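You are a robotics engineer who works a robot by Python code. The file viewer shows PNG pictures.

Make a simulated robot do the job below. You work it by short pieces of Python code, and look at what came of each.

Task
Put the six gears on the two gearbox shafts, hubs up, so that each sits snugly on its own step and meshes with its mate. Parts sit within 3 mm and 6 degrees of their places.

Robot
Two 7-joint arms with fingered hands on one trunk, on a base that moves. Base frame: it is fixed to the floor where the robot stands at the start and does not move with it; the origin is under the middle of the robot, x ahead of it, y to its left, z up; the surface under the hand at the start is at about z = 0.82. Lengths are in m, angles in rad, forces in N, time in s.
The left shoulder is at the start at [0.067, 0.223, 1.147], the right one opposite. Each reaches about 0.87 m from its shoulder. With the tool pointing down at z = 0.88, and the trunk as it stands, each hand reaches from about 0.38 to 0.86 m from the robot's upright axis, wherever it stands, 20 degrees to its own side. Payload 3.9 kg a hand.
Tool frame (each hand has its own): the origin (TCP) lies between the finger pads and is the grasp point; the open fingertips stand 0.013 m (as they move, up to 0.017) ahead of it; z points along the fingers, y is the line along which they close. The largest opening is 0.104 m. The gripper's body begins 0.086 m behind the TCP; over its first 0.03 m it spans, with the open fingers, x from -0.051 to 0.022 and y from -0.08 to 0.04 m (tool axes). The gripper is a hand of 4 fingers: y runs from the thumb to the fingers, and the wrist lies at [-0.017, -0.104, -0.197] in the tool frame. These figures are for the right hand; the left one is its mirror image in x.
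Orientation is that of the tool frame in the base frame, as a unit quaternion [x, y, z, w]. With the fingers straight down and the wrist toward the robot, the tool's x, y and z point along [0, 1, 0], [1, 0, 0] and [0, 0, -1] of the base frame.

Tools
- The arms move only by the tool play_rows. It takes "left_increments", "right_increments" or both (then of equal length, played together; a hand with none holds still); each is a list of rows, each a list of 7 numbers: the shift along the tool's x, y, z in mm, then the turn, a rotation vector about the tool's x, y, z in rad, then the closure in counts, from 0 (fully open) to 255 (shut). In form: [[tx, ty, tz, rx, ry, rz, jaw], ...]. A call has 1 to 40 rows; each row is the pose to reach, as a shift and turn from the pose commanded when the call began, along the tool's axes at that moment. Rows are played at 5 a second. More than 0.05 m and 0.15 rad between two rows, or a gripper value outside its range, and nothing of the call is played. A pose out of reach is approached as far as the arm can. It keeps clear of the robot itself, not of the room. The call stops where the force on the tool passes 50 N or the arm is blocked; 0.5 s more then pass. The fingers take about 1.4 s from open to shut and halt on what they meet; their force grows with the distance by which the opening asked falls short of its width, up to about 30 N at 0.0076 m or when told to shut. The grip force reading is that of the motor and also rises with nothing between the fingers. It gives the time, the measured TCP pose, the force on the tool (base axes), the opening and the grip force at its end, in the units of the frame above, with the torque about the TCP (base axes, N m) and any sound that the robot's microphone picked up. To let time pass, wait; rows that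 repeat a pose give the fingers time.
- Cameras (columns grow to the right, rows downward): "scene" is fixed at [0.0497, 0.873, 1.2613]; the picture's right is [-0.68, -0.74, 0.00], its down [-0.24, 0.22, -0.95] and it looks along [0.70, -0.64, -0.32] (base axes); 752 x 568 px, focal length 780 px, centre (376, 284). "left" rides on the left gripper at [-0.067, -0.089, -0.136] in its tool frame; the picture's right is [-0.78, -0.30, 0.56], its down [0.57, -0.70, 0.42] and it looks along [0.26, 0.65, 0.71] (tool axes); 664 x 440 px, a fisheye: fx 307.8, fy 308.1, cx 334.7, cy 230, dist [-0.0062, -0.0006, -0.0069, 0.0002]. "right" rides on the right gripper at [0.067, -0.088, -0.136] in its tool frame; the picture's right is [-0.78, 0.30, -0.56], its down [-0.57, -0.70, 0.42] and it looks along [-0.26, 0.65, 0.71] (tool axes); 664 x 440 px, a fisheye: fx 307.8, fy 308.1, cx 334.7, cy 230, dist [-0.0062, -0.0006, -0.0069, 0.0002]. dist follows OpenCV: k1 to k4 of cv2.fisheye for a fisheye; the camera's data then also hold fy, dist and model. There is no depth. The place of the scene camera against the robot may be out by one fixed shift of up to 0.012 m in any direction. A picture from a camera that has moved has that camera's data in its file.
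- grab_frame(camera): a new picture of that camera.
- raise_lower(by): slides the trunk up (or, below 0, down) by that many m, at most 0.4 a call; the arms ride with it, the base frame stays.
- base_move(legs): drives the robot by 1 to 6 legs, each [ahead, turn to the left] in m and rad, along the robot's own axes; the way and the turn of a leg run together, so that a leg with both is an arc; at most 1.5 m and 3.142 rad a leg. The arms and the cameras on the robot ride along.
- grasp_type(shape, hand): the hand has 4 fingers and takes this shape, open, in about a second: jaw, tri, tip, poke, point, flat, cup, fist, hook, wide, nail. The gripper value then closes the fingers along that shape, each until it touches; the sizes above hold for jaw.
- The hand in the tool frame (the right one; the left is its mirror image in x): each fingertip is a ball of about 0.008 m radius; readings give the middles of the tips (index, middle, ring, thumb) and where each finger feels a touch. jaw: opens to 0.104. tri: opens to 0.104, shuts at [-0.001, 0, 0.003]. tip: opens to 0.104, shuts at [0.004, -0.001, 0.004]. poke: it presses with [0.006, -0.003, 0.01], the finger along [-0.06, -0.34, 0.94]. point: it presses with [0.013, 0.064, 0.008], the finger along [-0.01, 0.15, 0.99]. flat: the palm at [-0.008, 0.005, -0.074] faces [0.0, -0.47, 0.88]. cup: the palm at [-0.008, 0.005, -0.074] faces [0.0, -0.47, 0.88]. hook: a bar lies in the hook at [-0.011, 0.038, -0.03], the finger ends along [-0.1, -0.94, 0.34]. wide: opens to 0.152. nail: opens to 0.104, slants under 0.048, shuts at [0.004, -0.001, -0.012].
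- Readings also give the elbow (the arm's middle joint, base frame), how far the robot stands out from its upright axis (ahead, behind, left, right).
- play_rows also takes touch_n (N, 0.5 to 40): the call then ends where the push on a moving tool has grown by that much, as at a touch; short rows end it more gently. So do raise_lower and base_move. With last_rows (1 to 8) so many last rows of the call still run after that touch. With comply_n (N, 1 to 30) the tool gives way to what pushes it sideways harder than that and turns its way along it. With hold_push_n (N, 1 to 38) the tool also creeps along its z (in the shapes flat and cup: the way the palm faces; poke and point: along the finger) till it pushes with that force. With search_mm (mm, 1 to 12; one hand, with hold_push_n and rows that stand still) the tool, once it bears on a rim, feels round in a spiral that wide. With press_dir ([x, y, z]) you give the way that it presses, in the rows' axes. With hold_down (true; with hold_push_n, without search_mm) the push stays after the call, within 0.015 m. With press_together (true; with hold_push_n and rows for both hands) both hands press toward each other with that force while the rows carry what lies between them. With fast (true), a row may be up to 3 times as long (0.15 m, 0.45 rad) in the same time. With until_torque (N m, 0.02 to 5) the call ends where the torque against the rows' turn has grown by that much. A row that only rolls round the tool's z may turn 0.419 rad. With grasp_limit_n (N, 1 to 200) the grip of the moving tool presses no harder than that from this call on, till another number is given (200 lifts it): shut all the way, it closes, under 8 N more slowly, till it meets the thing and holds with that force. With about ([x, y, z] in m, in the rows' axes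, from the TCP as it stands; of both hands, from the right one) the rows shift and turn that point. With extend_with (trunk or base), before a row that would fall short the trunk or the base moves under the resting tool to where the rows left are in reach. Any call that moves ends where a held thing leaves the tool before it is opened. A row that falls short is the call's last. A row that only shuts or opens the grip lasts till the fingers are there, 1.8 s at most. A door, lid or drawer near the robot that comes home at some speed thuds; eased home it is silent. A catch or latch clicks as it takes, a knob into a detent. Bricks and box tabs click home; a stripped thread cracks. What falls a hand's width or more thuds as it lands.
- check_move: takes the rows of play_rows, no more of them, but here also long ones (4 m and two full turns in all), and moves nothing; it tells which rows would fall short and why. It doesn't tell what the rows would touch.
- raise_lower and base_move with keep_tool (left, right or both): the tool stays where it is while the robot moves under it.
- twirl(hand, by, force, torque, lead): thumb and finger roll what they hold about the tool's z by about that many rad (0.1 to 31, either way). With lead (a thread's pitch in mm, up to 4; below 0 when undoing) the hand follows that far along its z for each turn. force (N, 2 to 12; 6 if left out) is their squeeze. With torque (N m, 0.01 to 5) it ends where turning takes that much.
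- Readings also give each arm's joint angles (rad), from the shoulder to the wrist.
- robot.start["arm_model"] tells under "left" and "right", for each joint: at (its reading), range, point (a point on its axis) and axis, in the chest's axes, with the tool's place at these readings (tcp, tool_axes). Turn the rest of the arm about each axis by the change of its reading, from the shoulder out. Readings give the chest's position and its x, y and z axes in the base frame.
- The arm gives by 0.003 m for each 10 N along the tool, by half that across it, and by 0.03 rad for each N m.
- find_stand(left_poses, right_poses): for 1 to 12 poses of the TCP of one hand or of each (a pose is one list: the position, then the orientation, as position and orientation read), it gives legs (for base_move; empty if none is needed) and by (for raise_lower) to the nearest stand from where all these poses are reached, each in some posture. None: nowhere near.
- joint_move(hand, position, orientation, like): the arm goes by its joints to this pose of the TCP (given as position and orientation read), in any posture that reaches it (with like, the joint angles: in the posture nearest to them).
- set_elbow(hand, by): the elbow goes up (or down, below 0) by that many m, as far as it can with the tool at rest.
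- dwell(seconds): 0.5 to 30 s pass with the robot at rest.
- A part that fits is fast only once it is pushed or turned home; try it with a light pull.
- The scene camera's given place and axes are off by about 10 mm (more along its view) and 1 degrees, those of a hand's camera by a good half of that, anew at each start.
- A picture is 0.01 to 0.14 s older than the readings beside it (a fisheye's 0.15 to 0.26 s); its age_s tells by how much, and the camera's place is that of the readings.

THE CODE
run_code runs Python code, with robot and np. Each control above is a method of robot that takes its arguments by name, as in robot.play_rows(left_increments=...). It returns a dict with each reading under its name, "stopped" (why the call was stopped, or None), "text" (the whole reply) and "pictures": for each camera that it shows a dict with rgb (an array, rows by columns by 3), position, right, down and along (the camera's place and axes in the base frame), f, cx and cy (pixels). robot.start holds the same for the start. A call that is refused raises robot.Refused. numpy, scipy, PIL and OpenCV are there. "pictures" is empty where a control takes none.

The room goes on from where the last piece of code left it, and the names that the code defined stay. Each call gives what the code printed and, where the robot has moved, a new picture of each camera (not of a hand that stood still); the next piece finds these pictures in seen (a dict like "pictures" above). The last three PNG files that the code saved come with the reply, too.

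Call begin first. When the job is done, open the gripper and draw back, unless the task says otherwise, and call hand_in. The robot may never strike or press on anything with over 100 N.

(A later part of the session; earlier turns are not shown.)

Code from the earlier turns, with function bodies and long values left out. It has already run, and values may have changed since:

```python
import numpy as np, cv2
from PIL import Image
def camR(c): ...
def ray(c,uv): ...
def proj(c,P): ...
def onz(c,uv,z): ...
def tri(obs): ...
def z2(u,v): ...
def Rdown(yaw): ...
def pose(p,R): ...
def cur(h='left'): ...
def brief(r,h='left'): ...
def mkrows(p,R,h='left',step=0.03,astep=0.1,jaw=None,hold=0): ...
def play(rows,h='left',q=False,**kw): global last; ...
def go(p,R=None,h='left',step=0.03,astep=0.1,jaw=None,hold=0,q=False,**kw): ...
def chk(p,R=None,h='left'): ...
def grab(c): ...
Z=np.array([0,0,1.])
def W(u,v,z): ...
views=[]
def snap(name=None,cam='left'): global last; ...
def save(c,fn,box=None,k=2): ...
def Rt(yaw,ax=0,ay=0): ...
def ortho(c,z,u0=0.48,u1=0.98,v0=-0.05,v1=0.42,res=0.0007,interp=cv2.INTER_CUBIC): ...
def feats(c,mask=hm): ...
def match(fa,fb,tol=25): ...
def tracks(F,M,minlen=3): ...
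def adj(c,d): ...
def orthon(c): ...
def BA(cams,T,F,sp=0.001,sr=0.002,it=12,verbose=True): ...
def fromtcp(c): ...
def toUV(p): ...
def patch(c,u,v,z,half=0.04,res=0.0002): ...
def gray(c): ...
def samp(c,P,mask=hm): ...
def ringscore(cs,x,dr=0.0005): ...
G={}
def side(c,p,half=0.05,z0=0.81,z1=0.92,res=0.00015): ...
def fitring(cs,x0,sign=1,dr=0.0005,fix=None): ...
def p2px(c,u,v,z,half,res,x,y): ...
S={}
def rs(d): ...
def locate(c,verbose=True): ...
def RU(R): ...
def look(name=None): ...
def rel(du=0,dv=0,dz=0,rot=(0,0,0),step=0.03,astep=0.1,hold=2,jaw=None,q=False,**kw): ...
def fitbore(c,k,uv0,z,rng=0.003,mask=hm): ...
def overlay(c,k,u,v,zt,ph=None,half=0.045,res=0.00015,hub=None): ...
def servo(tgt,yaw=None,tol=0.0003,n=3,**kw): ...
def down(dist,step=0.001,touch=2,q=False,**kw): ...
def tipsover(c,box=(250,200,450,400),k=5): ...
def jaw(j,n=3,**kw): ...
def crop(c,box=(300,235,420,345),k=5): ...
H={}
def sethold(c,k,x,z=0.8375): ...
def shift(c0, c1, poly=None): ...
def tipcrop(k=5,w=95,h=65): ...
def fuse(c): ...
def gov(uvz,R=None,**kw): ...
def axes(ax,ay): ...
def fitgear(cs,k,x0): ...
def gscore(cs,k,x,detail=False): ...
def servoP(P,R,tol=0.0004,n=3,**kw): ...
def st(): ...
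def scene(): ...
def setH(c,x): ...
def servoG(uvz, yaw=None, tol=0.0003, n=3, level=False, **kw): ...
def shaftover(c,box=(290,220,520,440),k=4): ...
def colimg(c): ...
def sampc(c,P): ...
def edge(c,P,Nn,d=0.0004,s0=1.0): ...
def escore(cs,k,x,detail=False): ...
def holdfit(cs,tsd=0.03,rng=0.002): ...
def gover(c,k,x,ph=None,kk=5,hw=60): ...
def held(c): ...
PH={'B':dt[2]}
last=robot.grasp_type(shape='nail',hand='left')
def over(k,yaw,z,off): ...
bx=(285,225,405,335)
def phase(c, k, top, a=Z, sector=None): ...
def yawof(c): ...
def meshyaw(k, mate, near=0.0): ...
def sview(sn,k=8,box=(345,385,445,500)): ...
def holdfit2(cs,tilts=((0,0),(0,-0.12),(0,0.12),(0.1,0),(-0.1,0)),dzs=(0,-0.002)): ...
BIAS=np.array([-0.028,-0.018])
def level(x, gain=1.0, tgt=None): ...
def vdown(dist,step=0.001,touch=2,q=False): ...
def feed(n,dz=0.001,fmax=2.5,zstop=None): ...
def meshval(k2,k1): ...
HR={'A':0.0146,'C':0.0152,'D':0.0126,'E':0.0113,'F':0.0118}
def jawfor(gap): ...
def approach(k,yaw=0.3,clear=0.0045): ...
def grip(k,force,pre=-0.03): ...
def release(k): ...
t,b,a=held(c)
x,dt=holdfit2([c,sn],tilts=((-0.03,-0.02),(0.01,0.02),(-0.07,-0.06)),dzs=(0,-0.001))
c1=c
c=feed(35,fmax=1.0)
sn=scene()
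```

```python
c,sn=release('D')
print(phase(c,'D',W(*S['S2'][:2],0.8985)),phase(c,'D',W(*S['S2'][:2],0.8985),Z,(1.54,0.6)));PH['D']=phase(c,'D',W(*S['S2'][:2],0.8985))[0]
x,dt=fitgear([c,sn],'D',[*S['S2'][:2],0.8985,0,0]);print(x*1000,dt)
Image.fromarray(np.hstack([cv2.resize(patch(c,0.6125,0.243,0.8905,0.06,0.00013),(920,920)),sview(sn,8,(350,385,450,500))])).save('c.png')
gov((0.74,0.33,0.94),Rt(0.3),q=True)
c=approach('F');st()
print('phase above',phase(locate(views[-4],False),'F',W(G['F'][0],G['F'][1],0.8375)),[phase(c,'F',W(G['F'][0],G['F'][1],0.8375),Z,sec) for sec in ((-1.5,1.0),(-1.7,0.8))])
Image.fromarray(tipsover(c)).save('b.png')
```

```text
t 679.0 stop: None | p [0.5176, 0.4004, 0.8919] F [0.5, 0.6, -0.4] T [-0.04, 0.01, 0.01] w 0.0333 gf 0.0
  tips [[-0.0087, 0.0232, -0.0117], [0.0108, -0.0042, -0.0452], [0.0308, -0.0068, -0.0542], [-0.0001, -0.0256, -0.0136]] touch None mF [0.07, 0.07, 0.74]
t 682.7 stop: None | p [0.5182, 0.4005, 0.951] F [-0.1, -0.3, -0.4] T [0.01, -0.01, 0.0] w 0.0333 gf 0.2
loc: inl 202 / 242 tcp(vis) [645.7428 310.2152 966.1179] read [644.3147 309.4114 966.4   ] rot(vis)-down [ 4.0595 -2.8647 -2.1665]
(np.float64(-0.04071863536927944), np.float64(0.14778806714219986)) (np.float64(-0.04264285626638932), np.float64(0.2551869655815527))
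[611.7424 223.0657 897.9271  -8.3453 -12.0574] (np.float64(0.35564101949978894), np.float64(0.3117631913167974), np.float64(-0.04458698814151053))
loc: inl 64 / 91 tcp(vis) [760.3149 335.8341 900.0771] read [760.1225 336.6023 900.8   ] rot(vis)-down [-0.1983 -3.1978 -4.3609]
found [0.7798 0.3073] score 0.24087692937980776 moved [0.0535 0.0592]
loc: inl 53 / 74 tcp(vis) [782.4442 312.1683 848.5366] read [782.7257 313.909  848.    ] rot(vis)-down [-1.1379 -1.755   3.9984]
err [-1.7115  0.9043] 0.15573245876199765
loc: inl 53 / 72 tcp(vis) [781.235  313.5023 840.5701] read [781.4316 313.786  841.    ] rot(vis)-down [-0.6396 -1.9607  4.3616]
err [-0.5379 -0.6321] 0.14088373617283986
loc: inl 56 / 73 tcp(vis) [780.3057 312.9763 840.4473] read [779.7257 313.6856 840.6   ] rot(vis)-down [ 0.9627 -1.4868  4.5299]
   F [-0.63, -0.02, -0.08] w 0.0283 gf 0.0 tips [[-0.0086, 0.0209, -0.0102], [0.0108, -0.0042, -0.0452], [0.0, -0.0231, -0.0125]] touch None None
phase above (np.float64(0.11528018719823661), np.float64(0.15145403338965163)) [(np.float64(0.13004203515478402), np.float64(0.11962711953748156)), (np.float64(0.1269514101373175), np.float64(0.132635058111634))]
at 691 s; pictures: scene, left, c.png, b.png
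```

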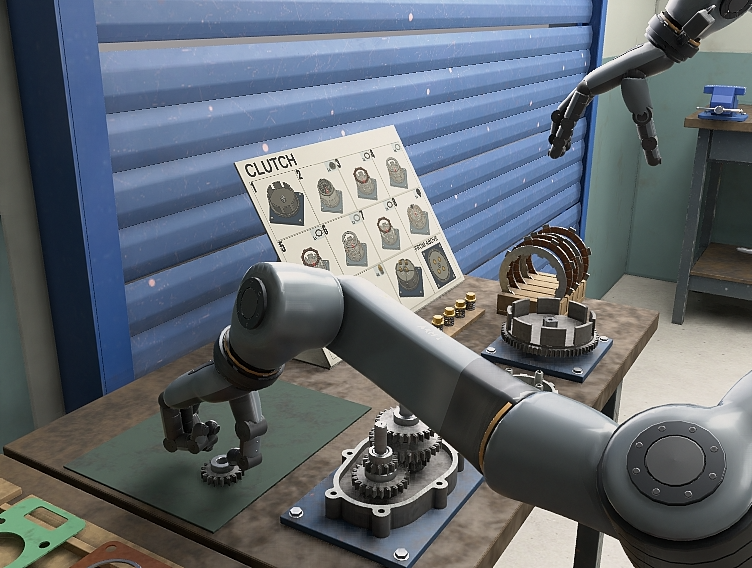

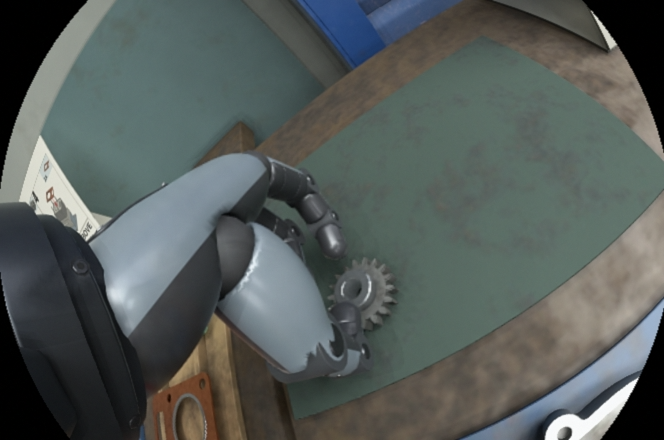

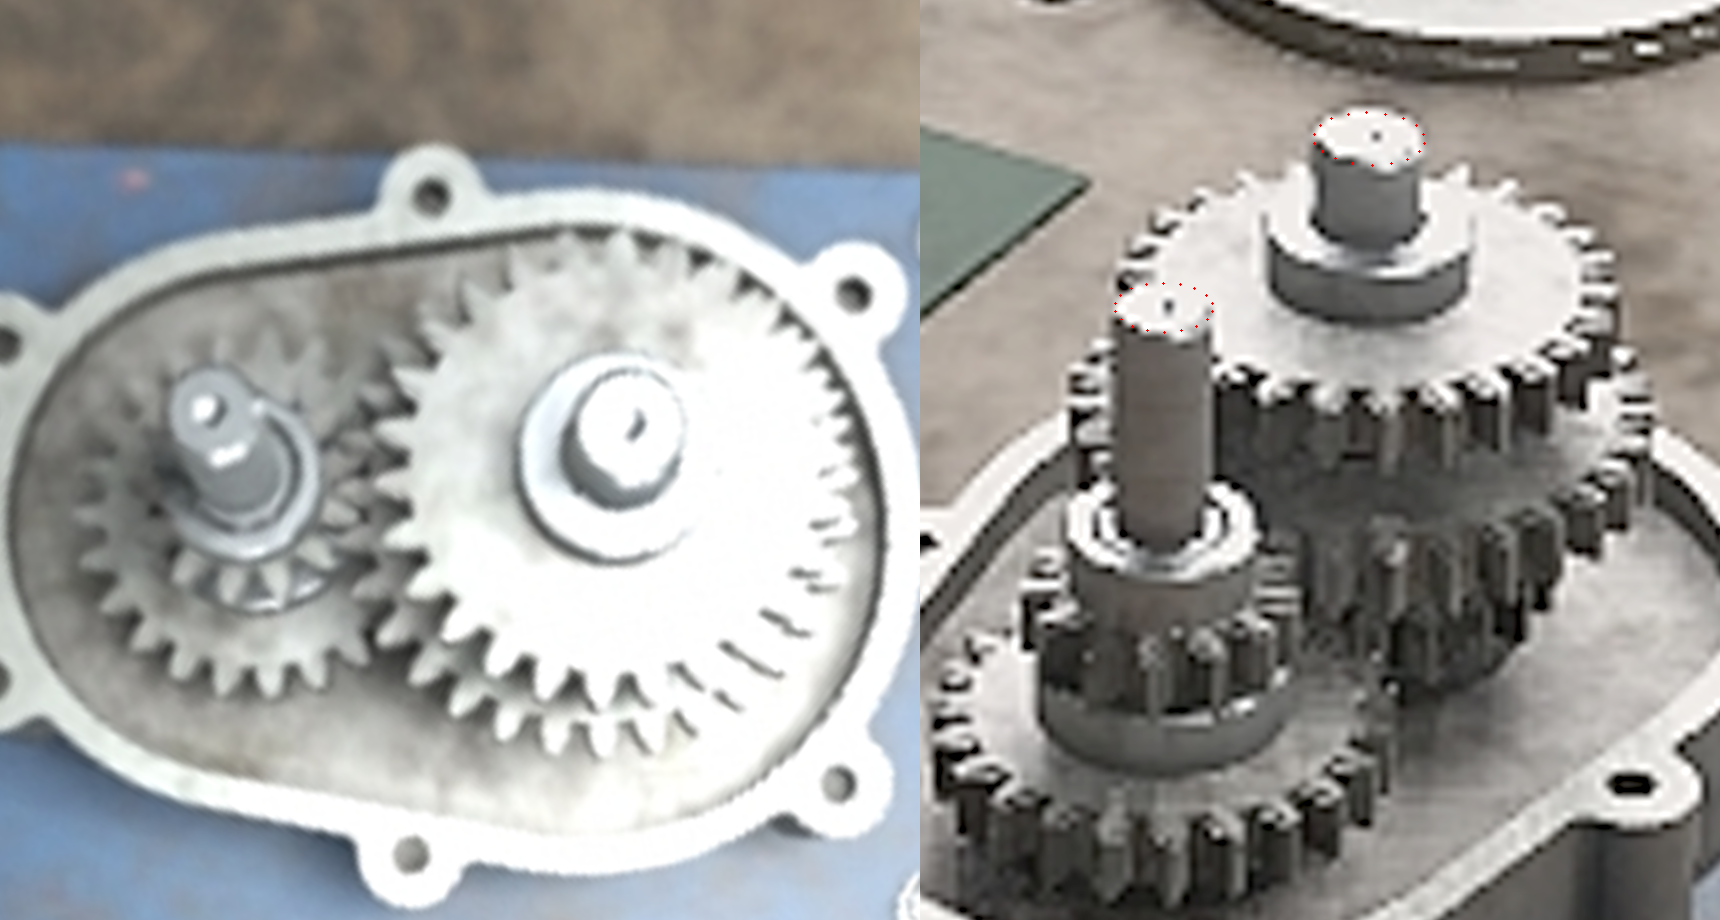

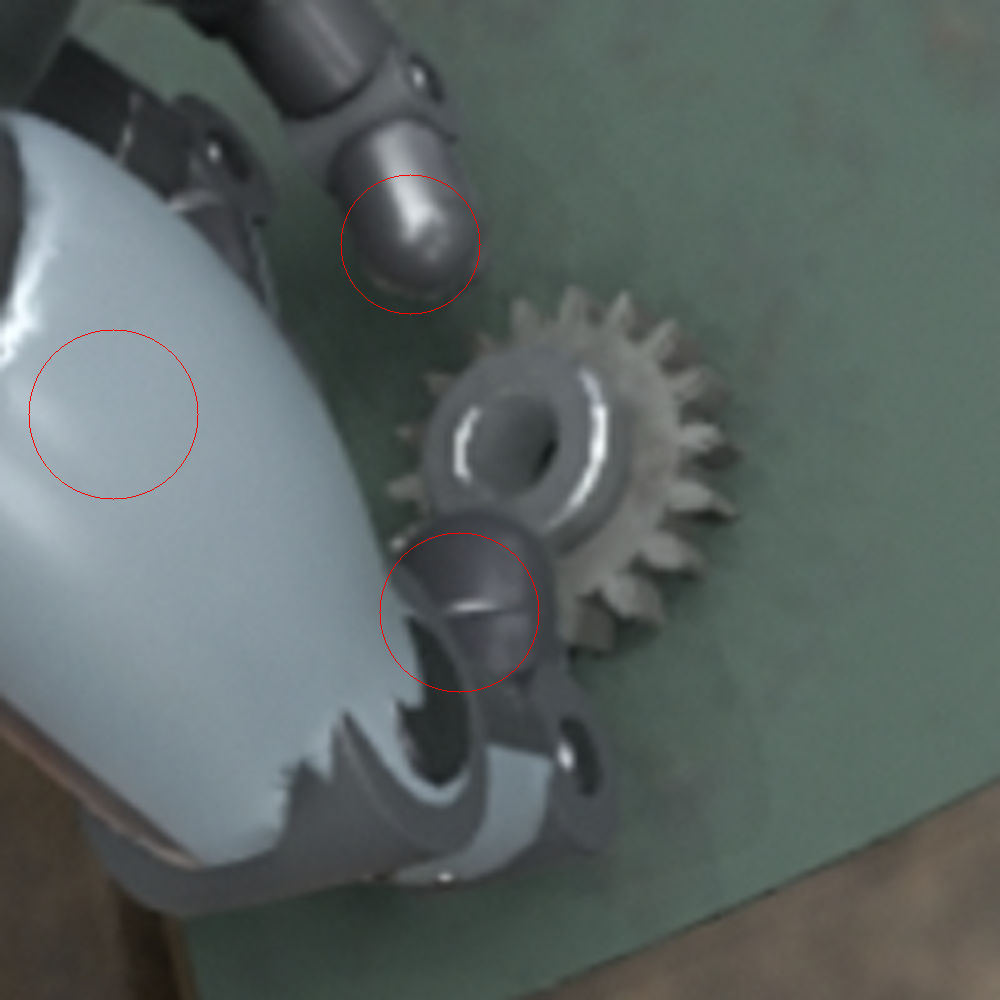

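```python
c=grip('F',12,pre=-0.025)
print(last['left_elbow'])
```

```text
t 696.8 stop: stopped in row 17 (left hand): the force on the tool changed by as much as was asked; the commanded pose now lies on the row's line, as far along as the tool got | p [0.6525, 0.5293, 0.8278] F [0.5, 0.7, 0.7] T [-0.03, 0.01, -0.01] w 0.0285 gf 0.0
loc: inl 47 / 64 tcp(vis) [780.8186 313.3307 827.4961] read [779.7759 312.8327 827.8   ] rot(vis)-down [ -0.607  -20.2599   4.5688]
   F None w 0.0285 gf 0.0 tips [[-0.0086, 0.0209, -0.0102], [0.0108, -0.0042, -0.0452], [-0.0012, -0.023, -0.0129]] touch [None, None, None, [-0.0065, -0.0179, -0.0047]] stopped in row 17 (left hand): the force on the tool changed by as much as was asked; the commanded pose now lies on the row's line, as far along as the tool got
t 698.3 stop: None | p [0.6523, 0.5291, 0.8279] F [0.3, -0.5, -0.1] T [-0.02, 0.01, -0.01] w 0.0202 gf 2.7
  tips [[-0.0095, 0.0162, -0.0122], [0.0111, -0.0031, -0.0518], [0.0303, -0.006, -0.0588], [0.0003, -0.0192, -0.013]] touch [[-0.0074, 0.0118, -0.0118], None, None, [-0.003, -0.013, -0.0111]] mF [-0.03, -0.09, 0.66]
t 699.6 stop: None | p [0.6524, 0.5292, 0.828] F [-0.1, -0.5, 1.3] T [-0.02, 0.03, -0.01] w 0.0195 gf 5.5
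  tips [[-0.0095, 0.0162, -0.0122], [0.0116, -0.0022, -0.0557], [0.0298, -0.0054, -0.0632], [-0.0006, -0.0182, -0.0132]] touch [[-0.0077, 0.0098, -0.0128], None, None, [-0.0032, -0.0128, -0.0126]] mF [0.12, -0.08, 0.68]
loc: inl 45 / 63 tcp(vis) [780.7282 313.1864 827.779 ] read [779.6508 312.7667 828.    ] rot(vis)-down [  0.8202 -21.2975   3.9904]
[0.7784 0.3027] 0.09027724716529649
in hand [-10.5147  -2.1855  -9.778 ] [   0.7777   21.2974 -999.7729]
   F [-0.32, -0.12, -0.49] w 0.0191 gf 5.4 tips [[-0.0084, 0.0151, -0.0117], [0.0116, -0.0022, -0.0557], [-0.0006, -0.0182, -0.0132]] touch [[-0.0078, 0.0101, -0.0117], None, None, [-0.0028, -0.0131, -0.0114]] None
    z 828.6 (array([0.48, 0.43]), np.float64(0.96))
   F [-0.08, 0.07, -0.85] w 0.019 gf 5.3 tips [[-0.0084, 0.0151, -0.0117], [0.0116, -0.0022, -0.0557], [-0.0006, -0.0182, -0.0132]] touch [[-0.0066, 0.0098, -0.0109], None, None, [-0.0031, -0.0131, -0.0104]] None
    z 829.1 (array([0.61, 0.66]), np.float64(0.93))
   F [-0.07, 0.16, -0.3] w 0.0183 gf 5.4 tips [[-0.0086, 0.0149, -0.0115], [0.0116, -0.0022, -0.0557], [-0.0006, -0.0182, -0.0132]] touch [[-0.0073, 0.0092, -0.0115], None, None, [-0.0018, -0.0126, -0.01]] None
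    z 830.5 (array([2.15, 1.59]), np.float64(0.9))
   F [-0.03, -0.13, -0.26] w 0.0177 gf 5.6 tips [[-0.0086, 0.0149, -0.0115], [0.0116, -0.0022, -0.0557], [-0.0006, -0.0182, -0.0132]] touch [[-0.0068, 0.0095, -0.0074], None, None, [-0.0025, -0.0126, -0.0069]] None
    z 831.7 (array([2.69, 2.69]), np.float64(0.9))
   F [0.0, -0.34, -0.74] w 0.0179 gf 5.8 tips [[-0.0086, 0.0149, -0.0115], [0.0116, -0.0022, -0.0557], [0.0014, -0.0191, -0.0126]] touch [[-0.0066, 0.0104, -0.0075], None, None, [-0.002, -0.013, -0.0053]] None
    z 831.9 (array([2.7 , 2.86]), np.float64(0.9))
   F [0.31, 0.03, -1.16] w 0.0179 gf 5.3 tips [[-0.0086, 0.0149, -0.0115], [0.0116, -0.0022, -0.0557], [0.0, -0.0179, -0.0133]] touch [[-0.0067, 0.0098, -0.0067], None, None, [-0.0031, -0.0148, -0.0054]] None
    z 833.2 (array([3.3 , 2.77]), np.float64(0.82))
[0.1973, 0.4791, 0.9998]
at 710 s; pictures: scene, left, a.png
```

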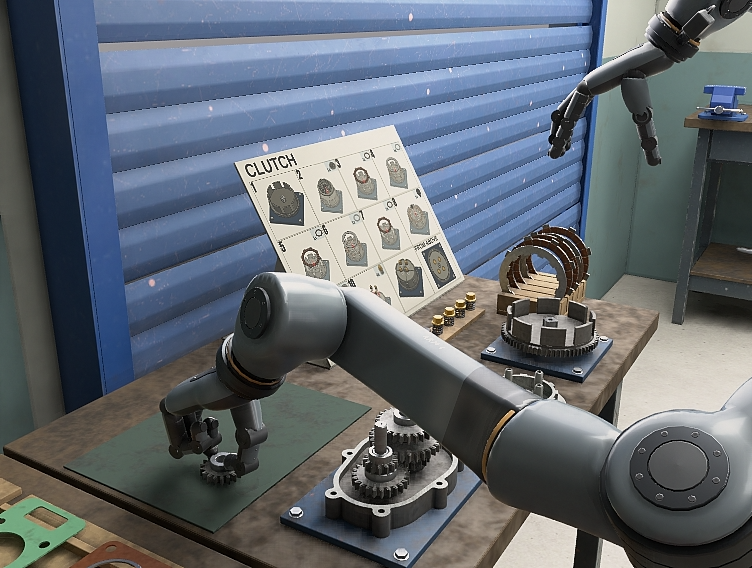

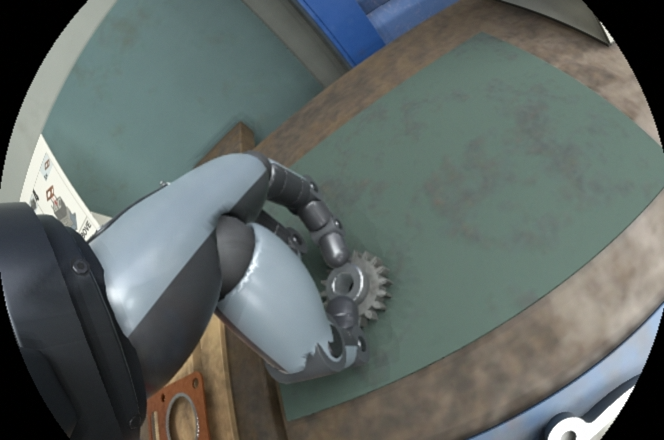

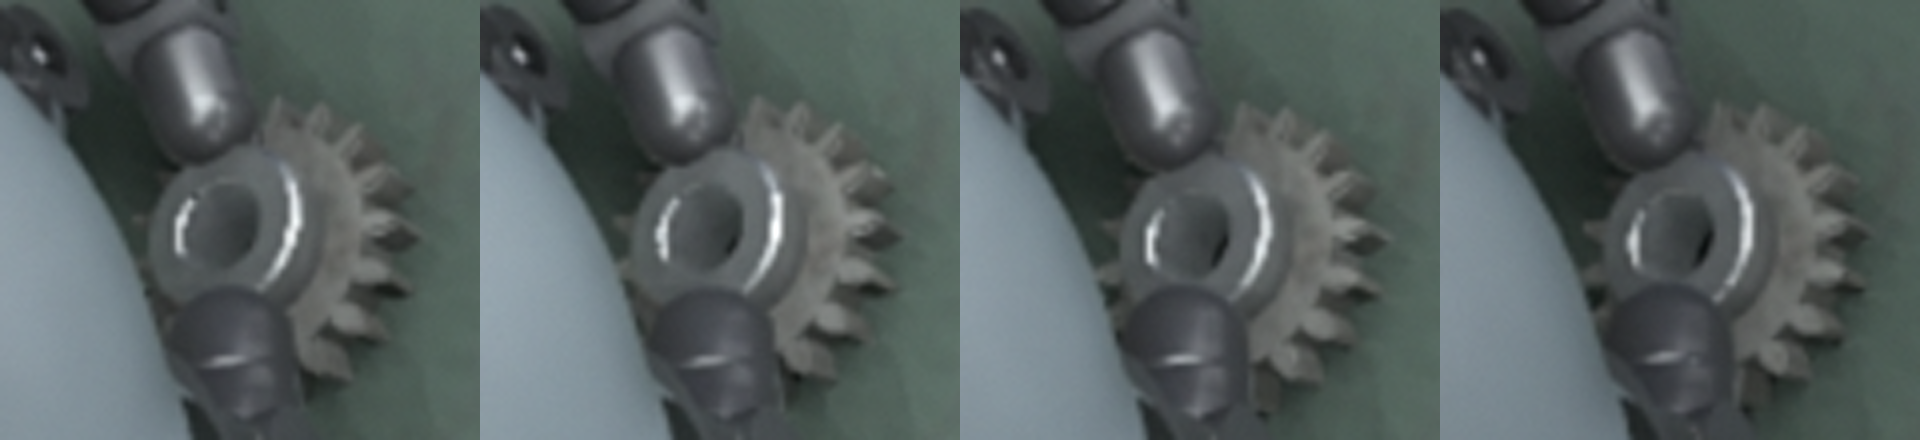

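```python
vdown(0.004,0.0005,1.2);jaw(jawfor(2*HR['F']+0.0045),n=4)
rel(0,0,0.008,step=0.002,hold=3,q=True);c=look()
x,s_=fitbore(c,'F',(0.7798,0.3073),0.8375,0.0014);print(x,s_);G['F'][:2]=x
e=toUV(W(*x,0.8375)-c['vp']-c['vR']@np.array([-0.0058,-0.0006,c['vp'][2]-0.8375]))[0];print(e*1000)
im0=overlay(c,'F',*x,0.8375,hub=HR['F'],half=0.03)
rel(e[0],e[1],0,hold=2,q=True)
vdown(0.006,0.0015,2,q=True);vdown(0.010,0.0005,1.5);rel(0,0,-0.0003,hold=3,q=True);c=look();st()
jaw(255,n=7,grasp_limit_n=13);c0=look()
x,s_=fitbore(c0,'F',G['F'],0.8375,0.0014);print(x,s_)
Image.fromarray(np.vstack([im0,overlay(c0,'F',*x,0.8375,hub=HR['F'],half=0.03)])).save('a.png')
```

```text
t 711.6 stop: stopped in row 6 (left hand): the force on the tool changed by as much as was asked; the commanded pose now lies on the row's line, as far along as the tool got | p [0.6537, 0.5294, 0.8312] F [0.0, 0.2, 0.4] T [0.01, -0.01, -0.02] w 0.0179 gf 5.0
t 713.2 stop: None | p [0.6537, 0.5295, 0.8312] F [0.7, 0.4, 0.0] T [-0.01, -0.02, -0.02] w 0.0269 gf 0.1
  tips [[-0.0098, 0.0216, -0.0106], [0.0111, -0.004, -0.0454], [0.0303, -0.0071, -0.0538], [0.0003, -0.0228, -0.0128]] touch None mF [0.02, 0.18, 0.03]
loc: inl 53 / 71 tcp(vis) [781.1035 313.2025 839.9319] read [781.6206 312.3667 840.3   ] rot(vis)-down [  1.4759 -20.6292   4.4614]
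[0.7804 0.3068] 0.1375687320008307
[-0.1419 -0.6449  0.0202]
t 720.3 stop: stopped in row 15 (left hand): the force on the tool changed by as much as was asked; the commanded pose now lies on the row's line, as far along as the tool got | p [0.6536, 0.5289, 0.8284] F [-0.6, 0.1, 0.1] T [0.03, -0.01, 0.0] w 0.0272 gf 0.0
loc: inl 45 / 67 tcp(vis) [780.4685 311.9229 828.0912] read [780.7745 312.0004 828.3   ] rot(vis)-down [  0.2341 -20.8441   4.2157]
   F [0.05, -0.02, 0.28] w 0.0273 gf 0.1 tips [[-0.0098, 0.0216, -0.0106], [0.0111, -0.004, -0.0454], [0.0003, -0.0231, -0.013]] touch None None
t 723.3 stop: None | p [0.6538, 0.5289, 0.8289] F [0.8, 0.7, 0.9] T [0.01, 0.0, 0.02] w 0.018 gf 12.5
  tips [[-0.0091, 0.0152, -0.0122], [0.0112, -0.0029, -0.057], [0.0299, -0.005, -0.0645], [-0.0003, -0.0194, -0.013]] touch [[-0.0053, 0.0099, -0.0077], None, None, [-0.0012, -0.0132, -0.0112]] mF [0.21, -0.2, 0.75]
loc: inl 50 / 67 tcp(vis) [780.5023 311.894  828.7266] read [780.8996 312.0664 828.9   ] rot(vis)-down [  0.3454 -21.4047   4.9078]
[0.7797 0.3069] 0.07759077282341302
Traceback (most recent call last):
  File "code77", line 11, in <module>
    Image.fromarray(np.vstack([im0,overlay(c0,'F',*x,0.8375,hub=HR['F'],half=0.03)])).save('a.png')
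                    ~~~~~~~~~^^^^^^^^^^^^^^^^^^^^^^^^^^^^^^^^^^^^^^^^^^^^^^^^^^^^^^^
ValueError: all the input array dimensions except for the concatenation axis must match exactly, but along dimension 1, the array at index 0 has size 800 and the array at index 1 has size 802
at 723 s; pictures: scene, left
```

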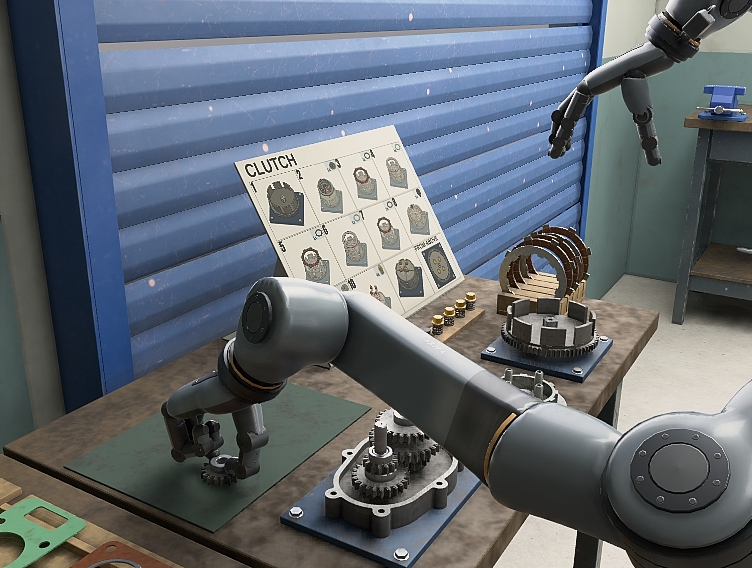

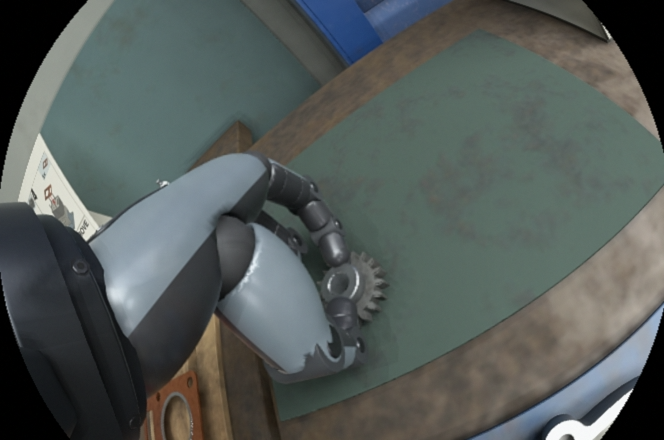

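```python
im1=overlay(c0,'F',*x,0.8375,hub=HR['F'],half=0.03)
Image.fromarray(np.vstack([im0[:400,:800],im1[:400,:800]])).save('b.png')
H.clear();H['k']='F';setH(c0,np.r_[x,0.8375,0,0]);c1=c0
H['ph']=phase(c0,'F',W(*x,0.8375),Z,(-1.6,0.9))[0]-yawof(c0);print(H['ph'])
for i in range(4):
    rel(0,0,0.0012,step=0.0006,hold=5,q=True);st();c=locate(snap(),False);print('    z',round(c['vp'][2]*1000,1),shift(c0,c))
rel(0,0,0.007,step=0.002,hold=3,q=True)
for i in range(3):
    c1=c
    rel(0.03,-0.05,0,step=0.006,hold=0,q=True);rel(-0.03,0.05,0,step=0.006,hold=5,q=True);st();c=look();print(shift(c1,c))
sn=scene();x,dt=holdfit2([c,sn],tilts=((-0.03,-0.02),(-0.03,-0.1),(0.03,-0.1)),dzs=(0,-0.0015,-0.003));print(held(c))
Image.fromarray(np.hstack([gover(c,'F',x,dt[2],8,50),gover(sn,'F',x,dt[2],10,40)])).save('a.png')
```

```text
in hand [-4.9596 -0.5977 -8.7897] [   0.2929   21.4039 -999.7709]
0.13997940274009327
   F [-0.04, -0.19, -0.63] w 0.0175 gf 12.9 tips [[-0.0088, 0.0147, -0.0112], [0.0112, -0.0029, -0.057], [-0.0003, -0.0194, -0.013]] touch [[-0.0059, 0.0103, -0.0082], None, None, [-0.0008, -0.0129, -0.0109]] None
    z 829.2 (array([0.18, 0.22]), np.float64(0.97))
   F [-0.09, -0.09, -0.89] w 0.0175 gf 12.8 tips [[-0.0088, 0.0147, -0.0112], [0.0112, -0.0029, -0.057], [-0.0003, -0.0194, -0.013]] touch [[-0.0059, 0.0094, -0.008], None, None, [-0.0012, -0.0128, -0.0099]] None
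    z 829.6 (array([0.2 , 0.24]), np.float64(0.96))
   F [0.13, -0.23, -1.01] w 0.0175 gf 12.5 tips [[-0.0088, 0.0147, -0.0112], [0.0112, -0.0029, -0.057], [-0.0003, -0.0194, -0.013]] touch [[-0.0057, 0.0095, -0.0082], None, None, [-0.0022, -0.0133, -0.0099]] None
    z 831.1 (array([0.19, 0.26]), np.float64(0.95))
   F [0.1, -0.08, -1.02] w 0.0178 gf 12.7 tips [[-0.0091, 0.0154, -0.0117], [0.0112, -0.0029, -0.057], [-0.0003, -0.0194, -0.013]] touch [[-0.0062, 0.0101, -0.0067], None, None, [-0.0024, -0.0146, -0.0107]] None
    z 832.8 (array([1.34, 0.2 ]), np.float64(0.91))
   F [0.24, 0.15, -0.95] w 0.0175 gf 13.1 tips [[-0.0091, 0.0154, -0.0117], [0.0112, -0.0029, -0.057], [0.0004, -0.019, -0.0129]] touch [[-0.0054, 0.0099, -0.0073], None, None, [-0.0012, -0.0132, -0.0099]] None
loc: inl 53 / 76 tcp(vis) [780.6489 312.4433 839.9009] read [780.9292 312.1619 840.5   ] rot(vis)-down [  0.5625 -20.4411   4.3989]
(array([-0.37,  0.65]), np.float64(0.9))
   F [-0.11, 0.27, -0.83] w 0.017 gf 13.0 tips [[-0.0086, 0.0133, -0.0122], [0.0112, -0.0029, -0.057], [0.0001, -0.0186, -0.0124]] touch [[-0.0054, 0.0085, -0.0064], None, None, [-0.0027, -0.0152, -0.005]] None
loc: inl 43 / 63 tcp(vis) [779.9561 312.9234 839.686 ] read [780.5786 313.7358 839.3   ] rot(vis)-down [  0.6614 -19.3103   4.5796]
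(array([3.68, 0.81]), np.float64(0.68))
   F [0.08, -0.06, -1.02] w 0.0165 gf 12.8 tips [[-0.0076, 0.0146, -0.0109], [0.0112, -0.0029, -0.057], [0.0013, -0.0186, -0.0129]] touch [[-0.0047, 0.0095, -0.0048], None, None, [-0.0024, -0.0143, -0.0045]] None
loc: inl 55 / 72 tcp(vis) [780.6427 311.9656 839.6809] read [780.8316 310.8313 840.1   ] rot(vis)-down [  1.7079 -20.2252   4.6536]
(array([-0.66, -0.13]), np.float64(0.89))
   1.374 [ 778.8  307.7  844.9  -19.9 -214.6]
   1.305 [ 779.4  308.1  844.1   55.9 -120.6]
   1.297 [ 779.8  307.9  843.9   62.4 -108.5]
(array([0.7799, 0.307 , 0.8484]), array([0.7799, 0.307 , 0.8314]), array([ 0.0012, -0.0014,  1.    ]))
at 747 s; pictures: scene, left, b.png, a.png
```

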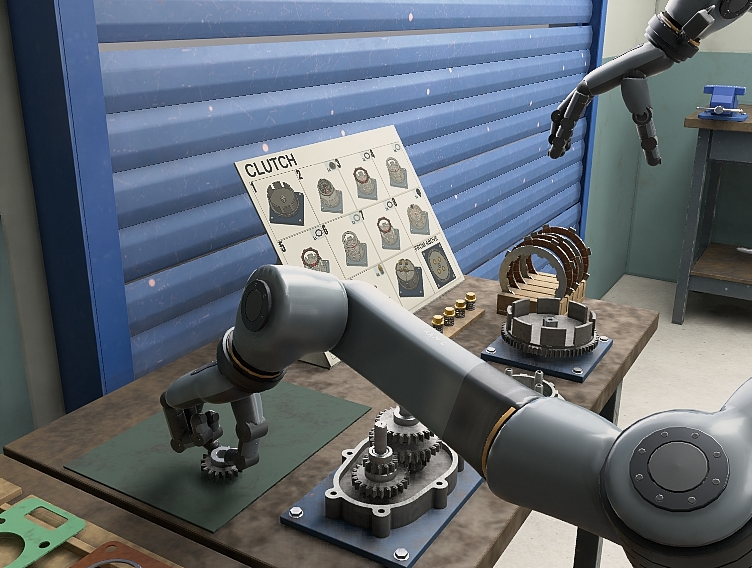

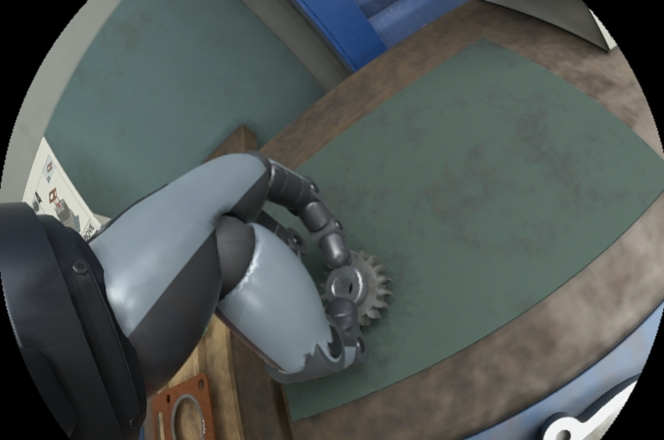

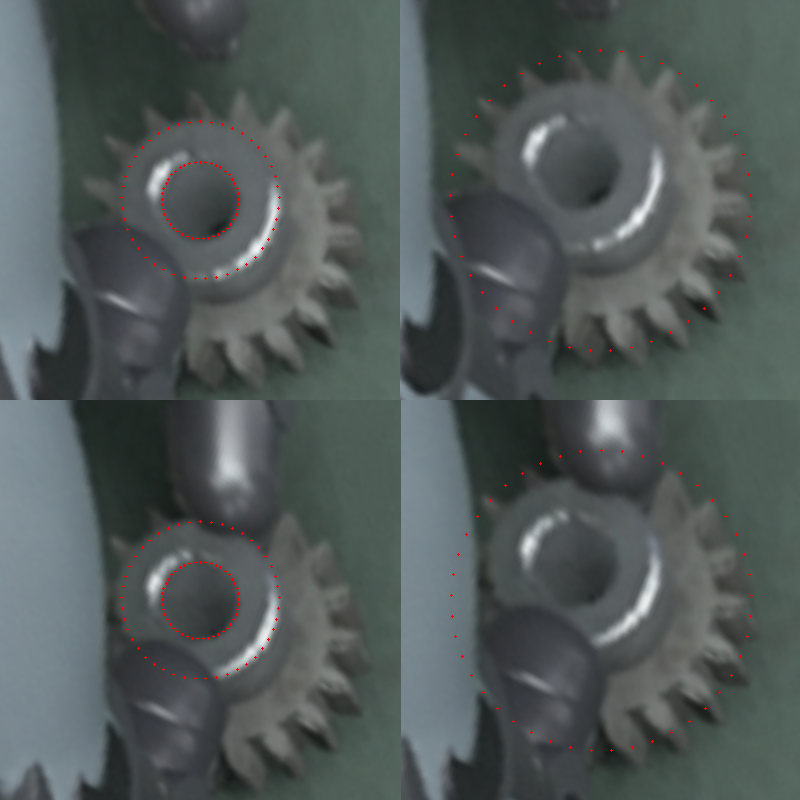

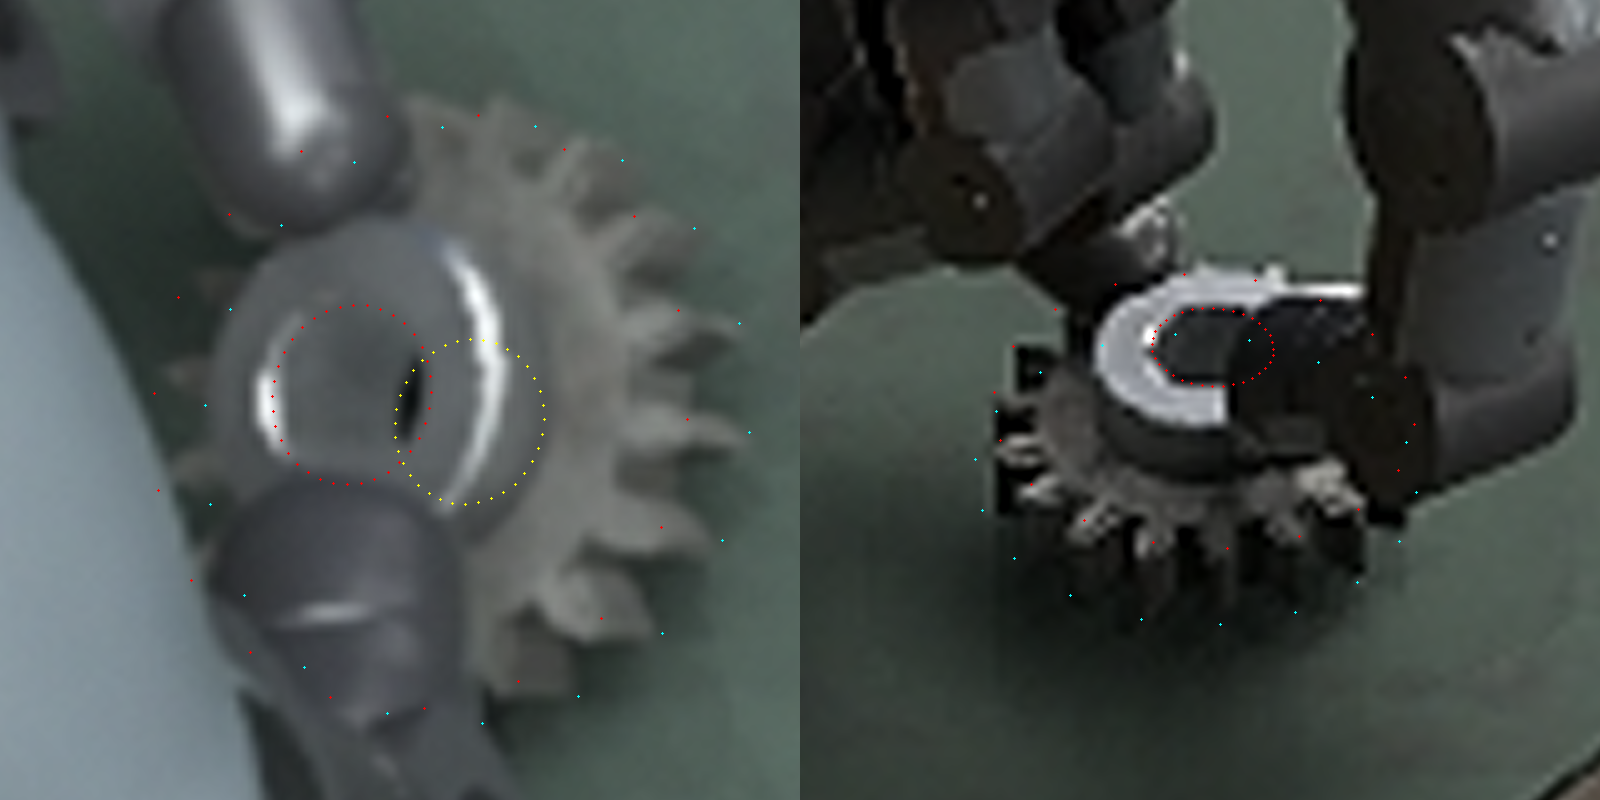

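```python
c1=c
for i in range(4):
    rel(0.04,-0.04,0,step=0.008,hold=0,q=True);rel(-0.04,0.04,0,step=0.008,hold=5,q=True);st();c=look();print(shift(c1,c))
    if last['stopped']:break
Image.fromarray(np.hstack([crop(c0,bx,5),crop(c1,bx,5),crop(c,bx,5)])).save('a.png')
```

```text
F [0.05, 0.0, -0.74] w 0.0167 gf 12.5 tips [[-0.0076, 0.0146, -0.0109], [0.0112, -0.0029, -0.057], [-0.0001, -0.0185, -0.0133]] touch [[-0.0054, 0.0095, -0.0048], None, None, [-0.0027, -0.0143, -0.0047]] None
loc: inl 51 / 76 tcp(vis) [780.557  312.4313 839.8176] read [780.7745 312.0004 839.7   ] rot(vis)-down [  1.6259 -20.0383   4.7692]
(array([ 0.64, -0.49]), np.float64(0.93))
   F [-0.04, -0.17, -0.78] w 0.0165 gf 12.8 tips [[-0.0076, 0.0146, -0.0109], [0.0112, -0.0029, -0.057], [-0.0001, -0.0185, -0.0133]] touch [[-0.0047, 0.0101, -0.0045], None, None, [-0.0029, -0.014, -0.0039]] None
loc: inl 45 / 68 tcp(vis) [780.1655 312.0161 839.7076] read [781.0178 312.4485 840.3   ] rot(vis)-down [  1.7804 -19.4826   4.6586]
(array([ 0.16, -0.23]), np.float64(0.97))
   F [-0.01, -0.04, -1.04] w 0.0165 gf 13.1 tips [[-0.0076, 0.0146, -0.0109], [0.0112, -0.0029, -0.057], [-0.0001, -0.0185, -0.0133]] touch [[-0.0048, 0.01, -0.0053], None, None, [-0.0029, -0.014, -0.0032]] None
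loc: inl 60 / 77 tcp(vis) [780.7104 312.7366 839.3479] read [781.2907 312.9921 839.3   ] rot(vis)-down [  0.9705 -20.0894   4.1717]
(array([ 0.17, -0.18]), np.float64(0.97))
   F [-0.06, -0.28, -0.86] w 0.0165 gf 12.4 tips [[-0.0076, 0.0146, -0.0109], [0.0112, -0.0029, -0.057], [-0.0001, -0.0185, -0.0133]] touch [[-0.0053, 0.0103, -0.0048], None, None, [-0.0032, -0.0137, -0.0038]] None
loc: inl 51 / 72 tcp(vis) [780.1886 311.8871 839.0123] read [780.8838 311.3385 838.8   ] rot(vis)-down [  1.7883 -20.5021   4.5711]
(array([ 0.22, -0.15]), np.float64(0.96))
at 766 s; pictures: scene, a.png
```

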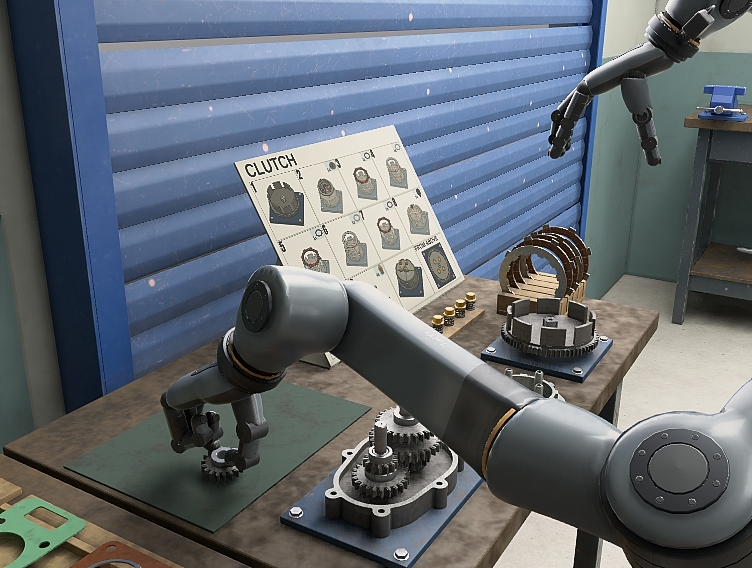

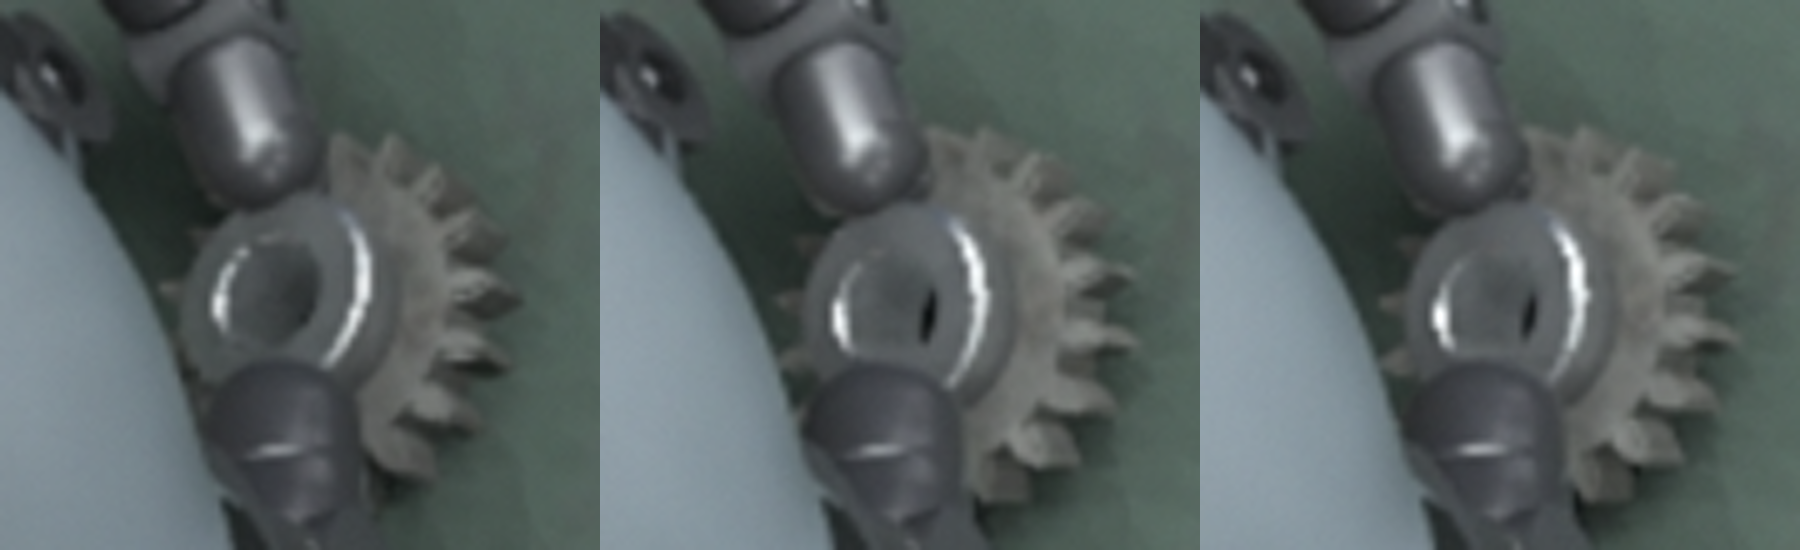

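```python
c=look();sn=scene();st()
print(G['F'],bx)
x,dt=holdfit2([c,sn],tilts=((0,0),(0,-0.2),(0,-0.1)),dzs=(0,))
print(x,dt)
Image.fromarray(np.hstack([gover(c,'F',x),gover(sn,'F',x,kk=10,hw=30)])).save('a.png')
Image.fromarray(c['rgb']).save('b.png');Image.fromarray(sn['rgb']).save('c.png')
```

```text
loc: inl 56 / 76 tcp(vis) [780.1966 311.9227 838.9006] read [780.8838 311.3385 838.8   ] rot(vis)-down [  1.3613 -20.7055   4.6418]
   F [-0.06, -0.28, -0.86] w 0.0165 gf 12.4 tips [[-0.0076, 0.0146, -0.0109], [0.0112, -0.0029, -0.057], [-0.0001, -0.0185, -0.0133]] touch [[-0.0053, 0.0103, -0.0048], None, None, [-0.0032, -0.0137, -0.0038]] None
[0.7804 0.3068 0.8374 0.0058] (285, 225, 405, 335)
   1.0 [ 782.6  302.9  846.3   53.2 -119.8]
   0.815 [ 780.1  305.7  847.9   69.1 -228.4]
   0.697 [780.1 305.3 848.1  17.6  -2.5]
[ 0.7826  0.3029  0.8463  0.0532 -0.1198] (np.float64(-0.13385342416589982), np.float64(0.0672907553176448), np.float64(0.0933756071139562))
at 766 s; pictures: a.png, b.png, c.png
```

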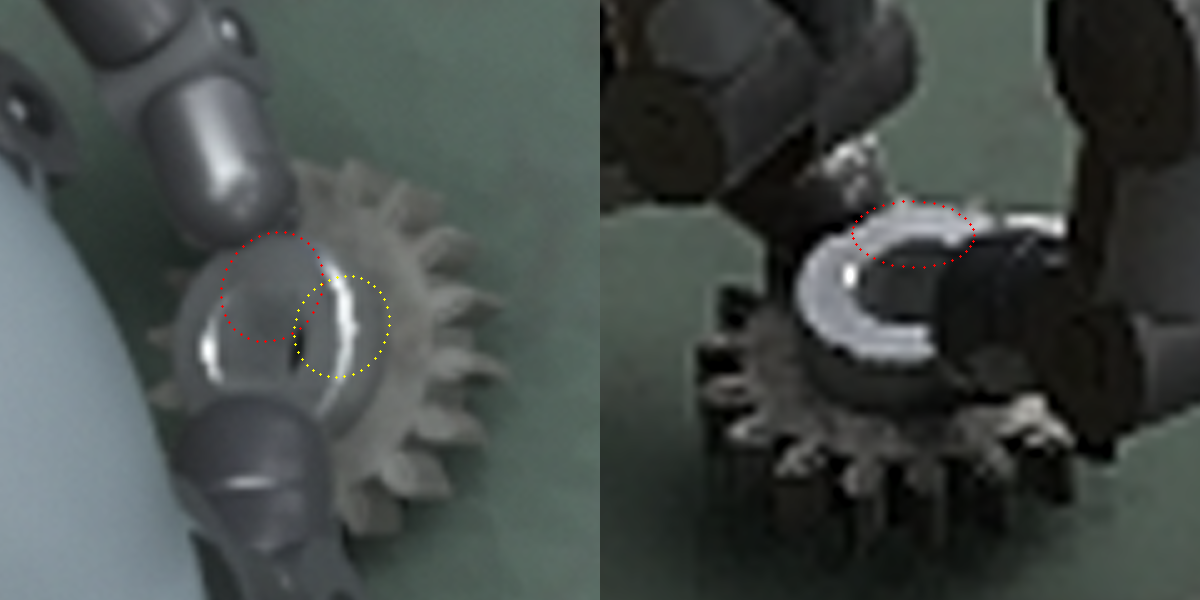

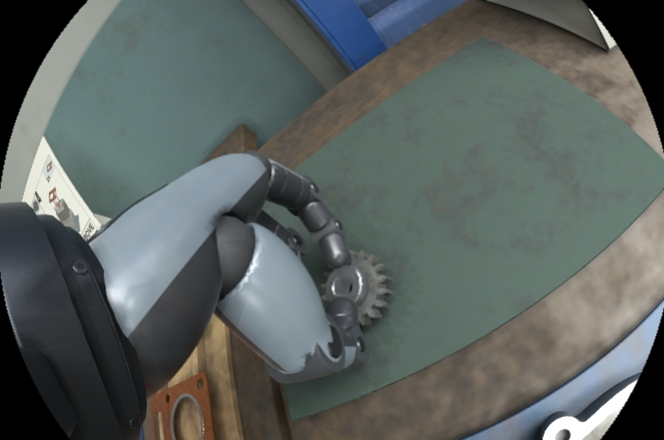

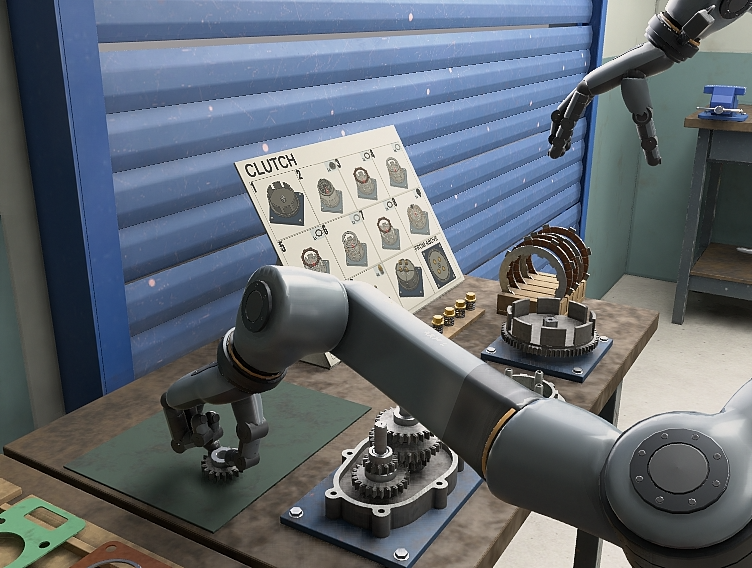

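```python
vdown(0.0085,0.0005,2.5);st();c=look()
Image.fromarray(np.hstack([crop(c,bx,5),sview(scene(),8,(185,425,260,494))[:550]])).save('a.png')
```

```text
t 769.0 stop: stopped in row 13 (left hand): the force on the tool changed by as much as was asked; the commanded pose now lies on the row's line, as far along as the tool got | p [0.6539, 0.5282, 0.8351] F [0.2, -0.3, 0.3] T [0.02, 0.02, -0.01] w 0.017 gf 13.0
   F None w 0.017 gf 13.0 tips [[-0.0082, 0.014, -0.0122], [0.0112, -0.0029, -0.057], [-0.0013, -0.0186, -0.0123]] touch [[-0.0053, 0.0102, -0.0054], None, None, [-0.0017, -0.0136, -0.0047]] stopped in row 13 (left hand): the force on the tool changed by as much as was asked; the commanded pose now lies on the row's line, as far along as the tool got
loc: inl 55 / 76 tcp(vis) [780.351  312.162  835.1742] read [780.7883 311.3681 835.1   ] rot(vis)-down [  1.1761 -18.9225   4.4641]
at 769 s; pictures: scene, left, a.png
```

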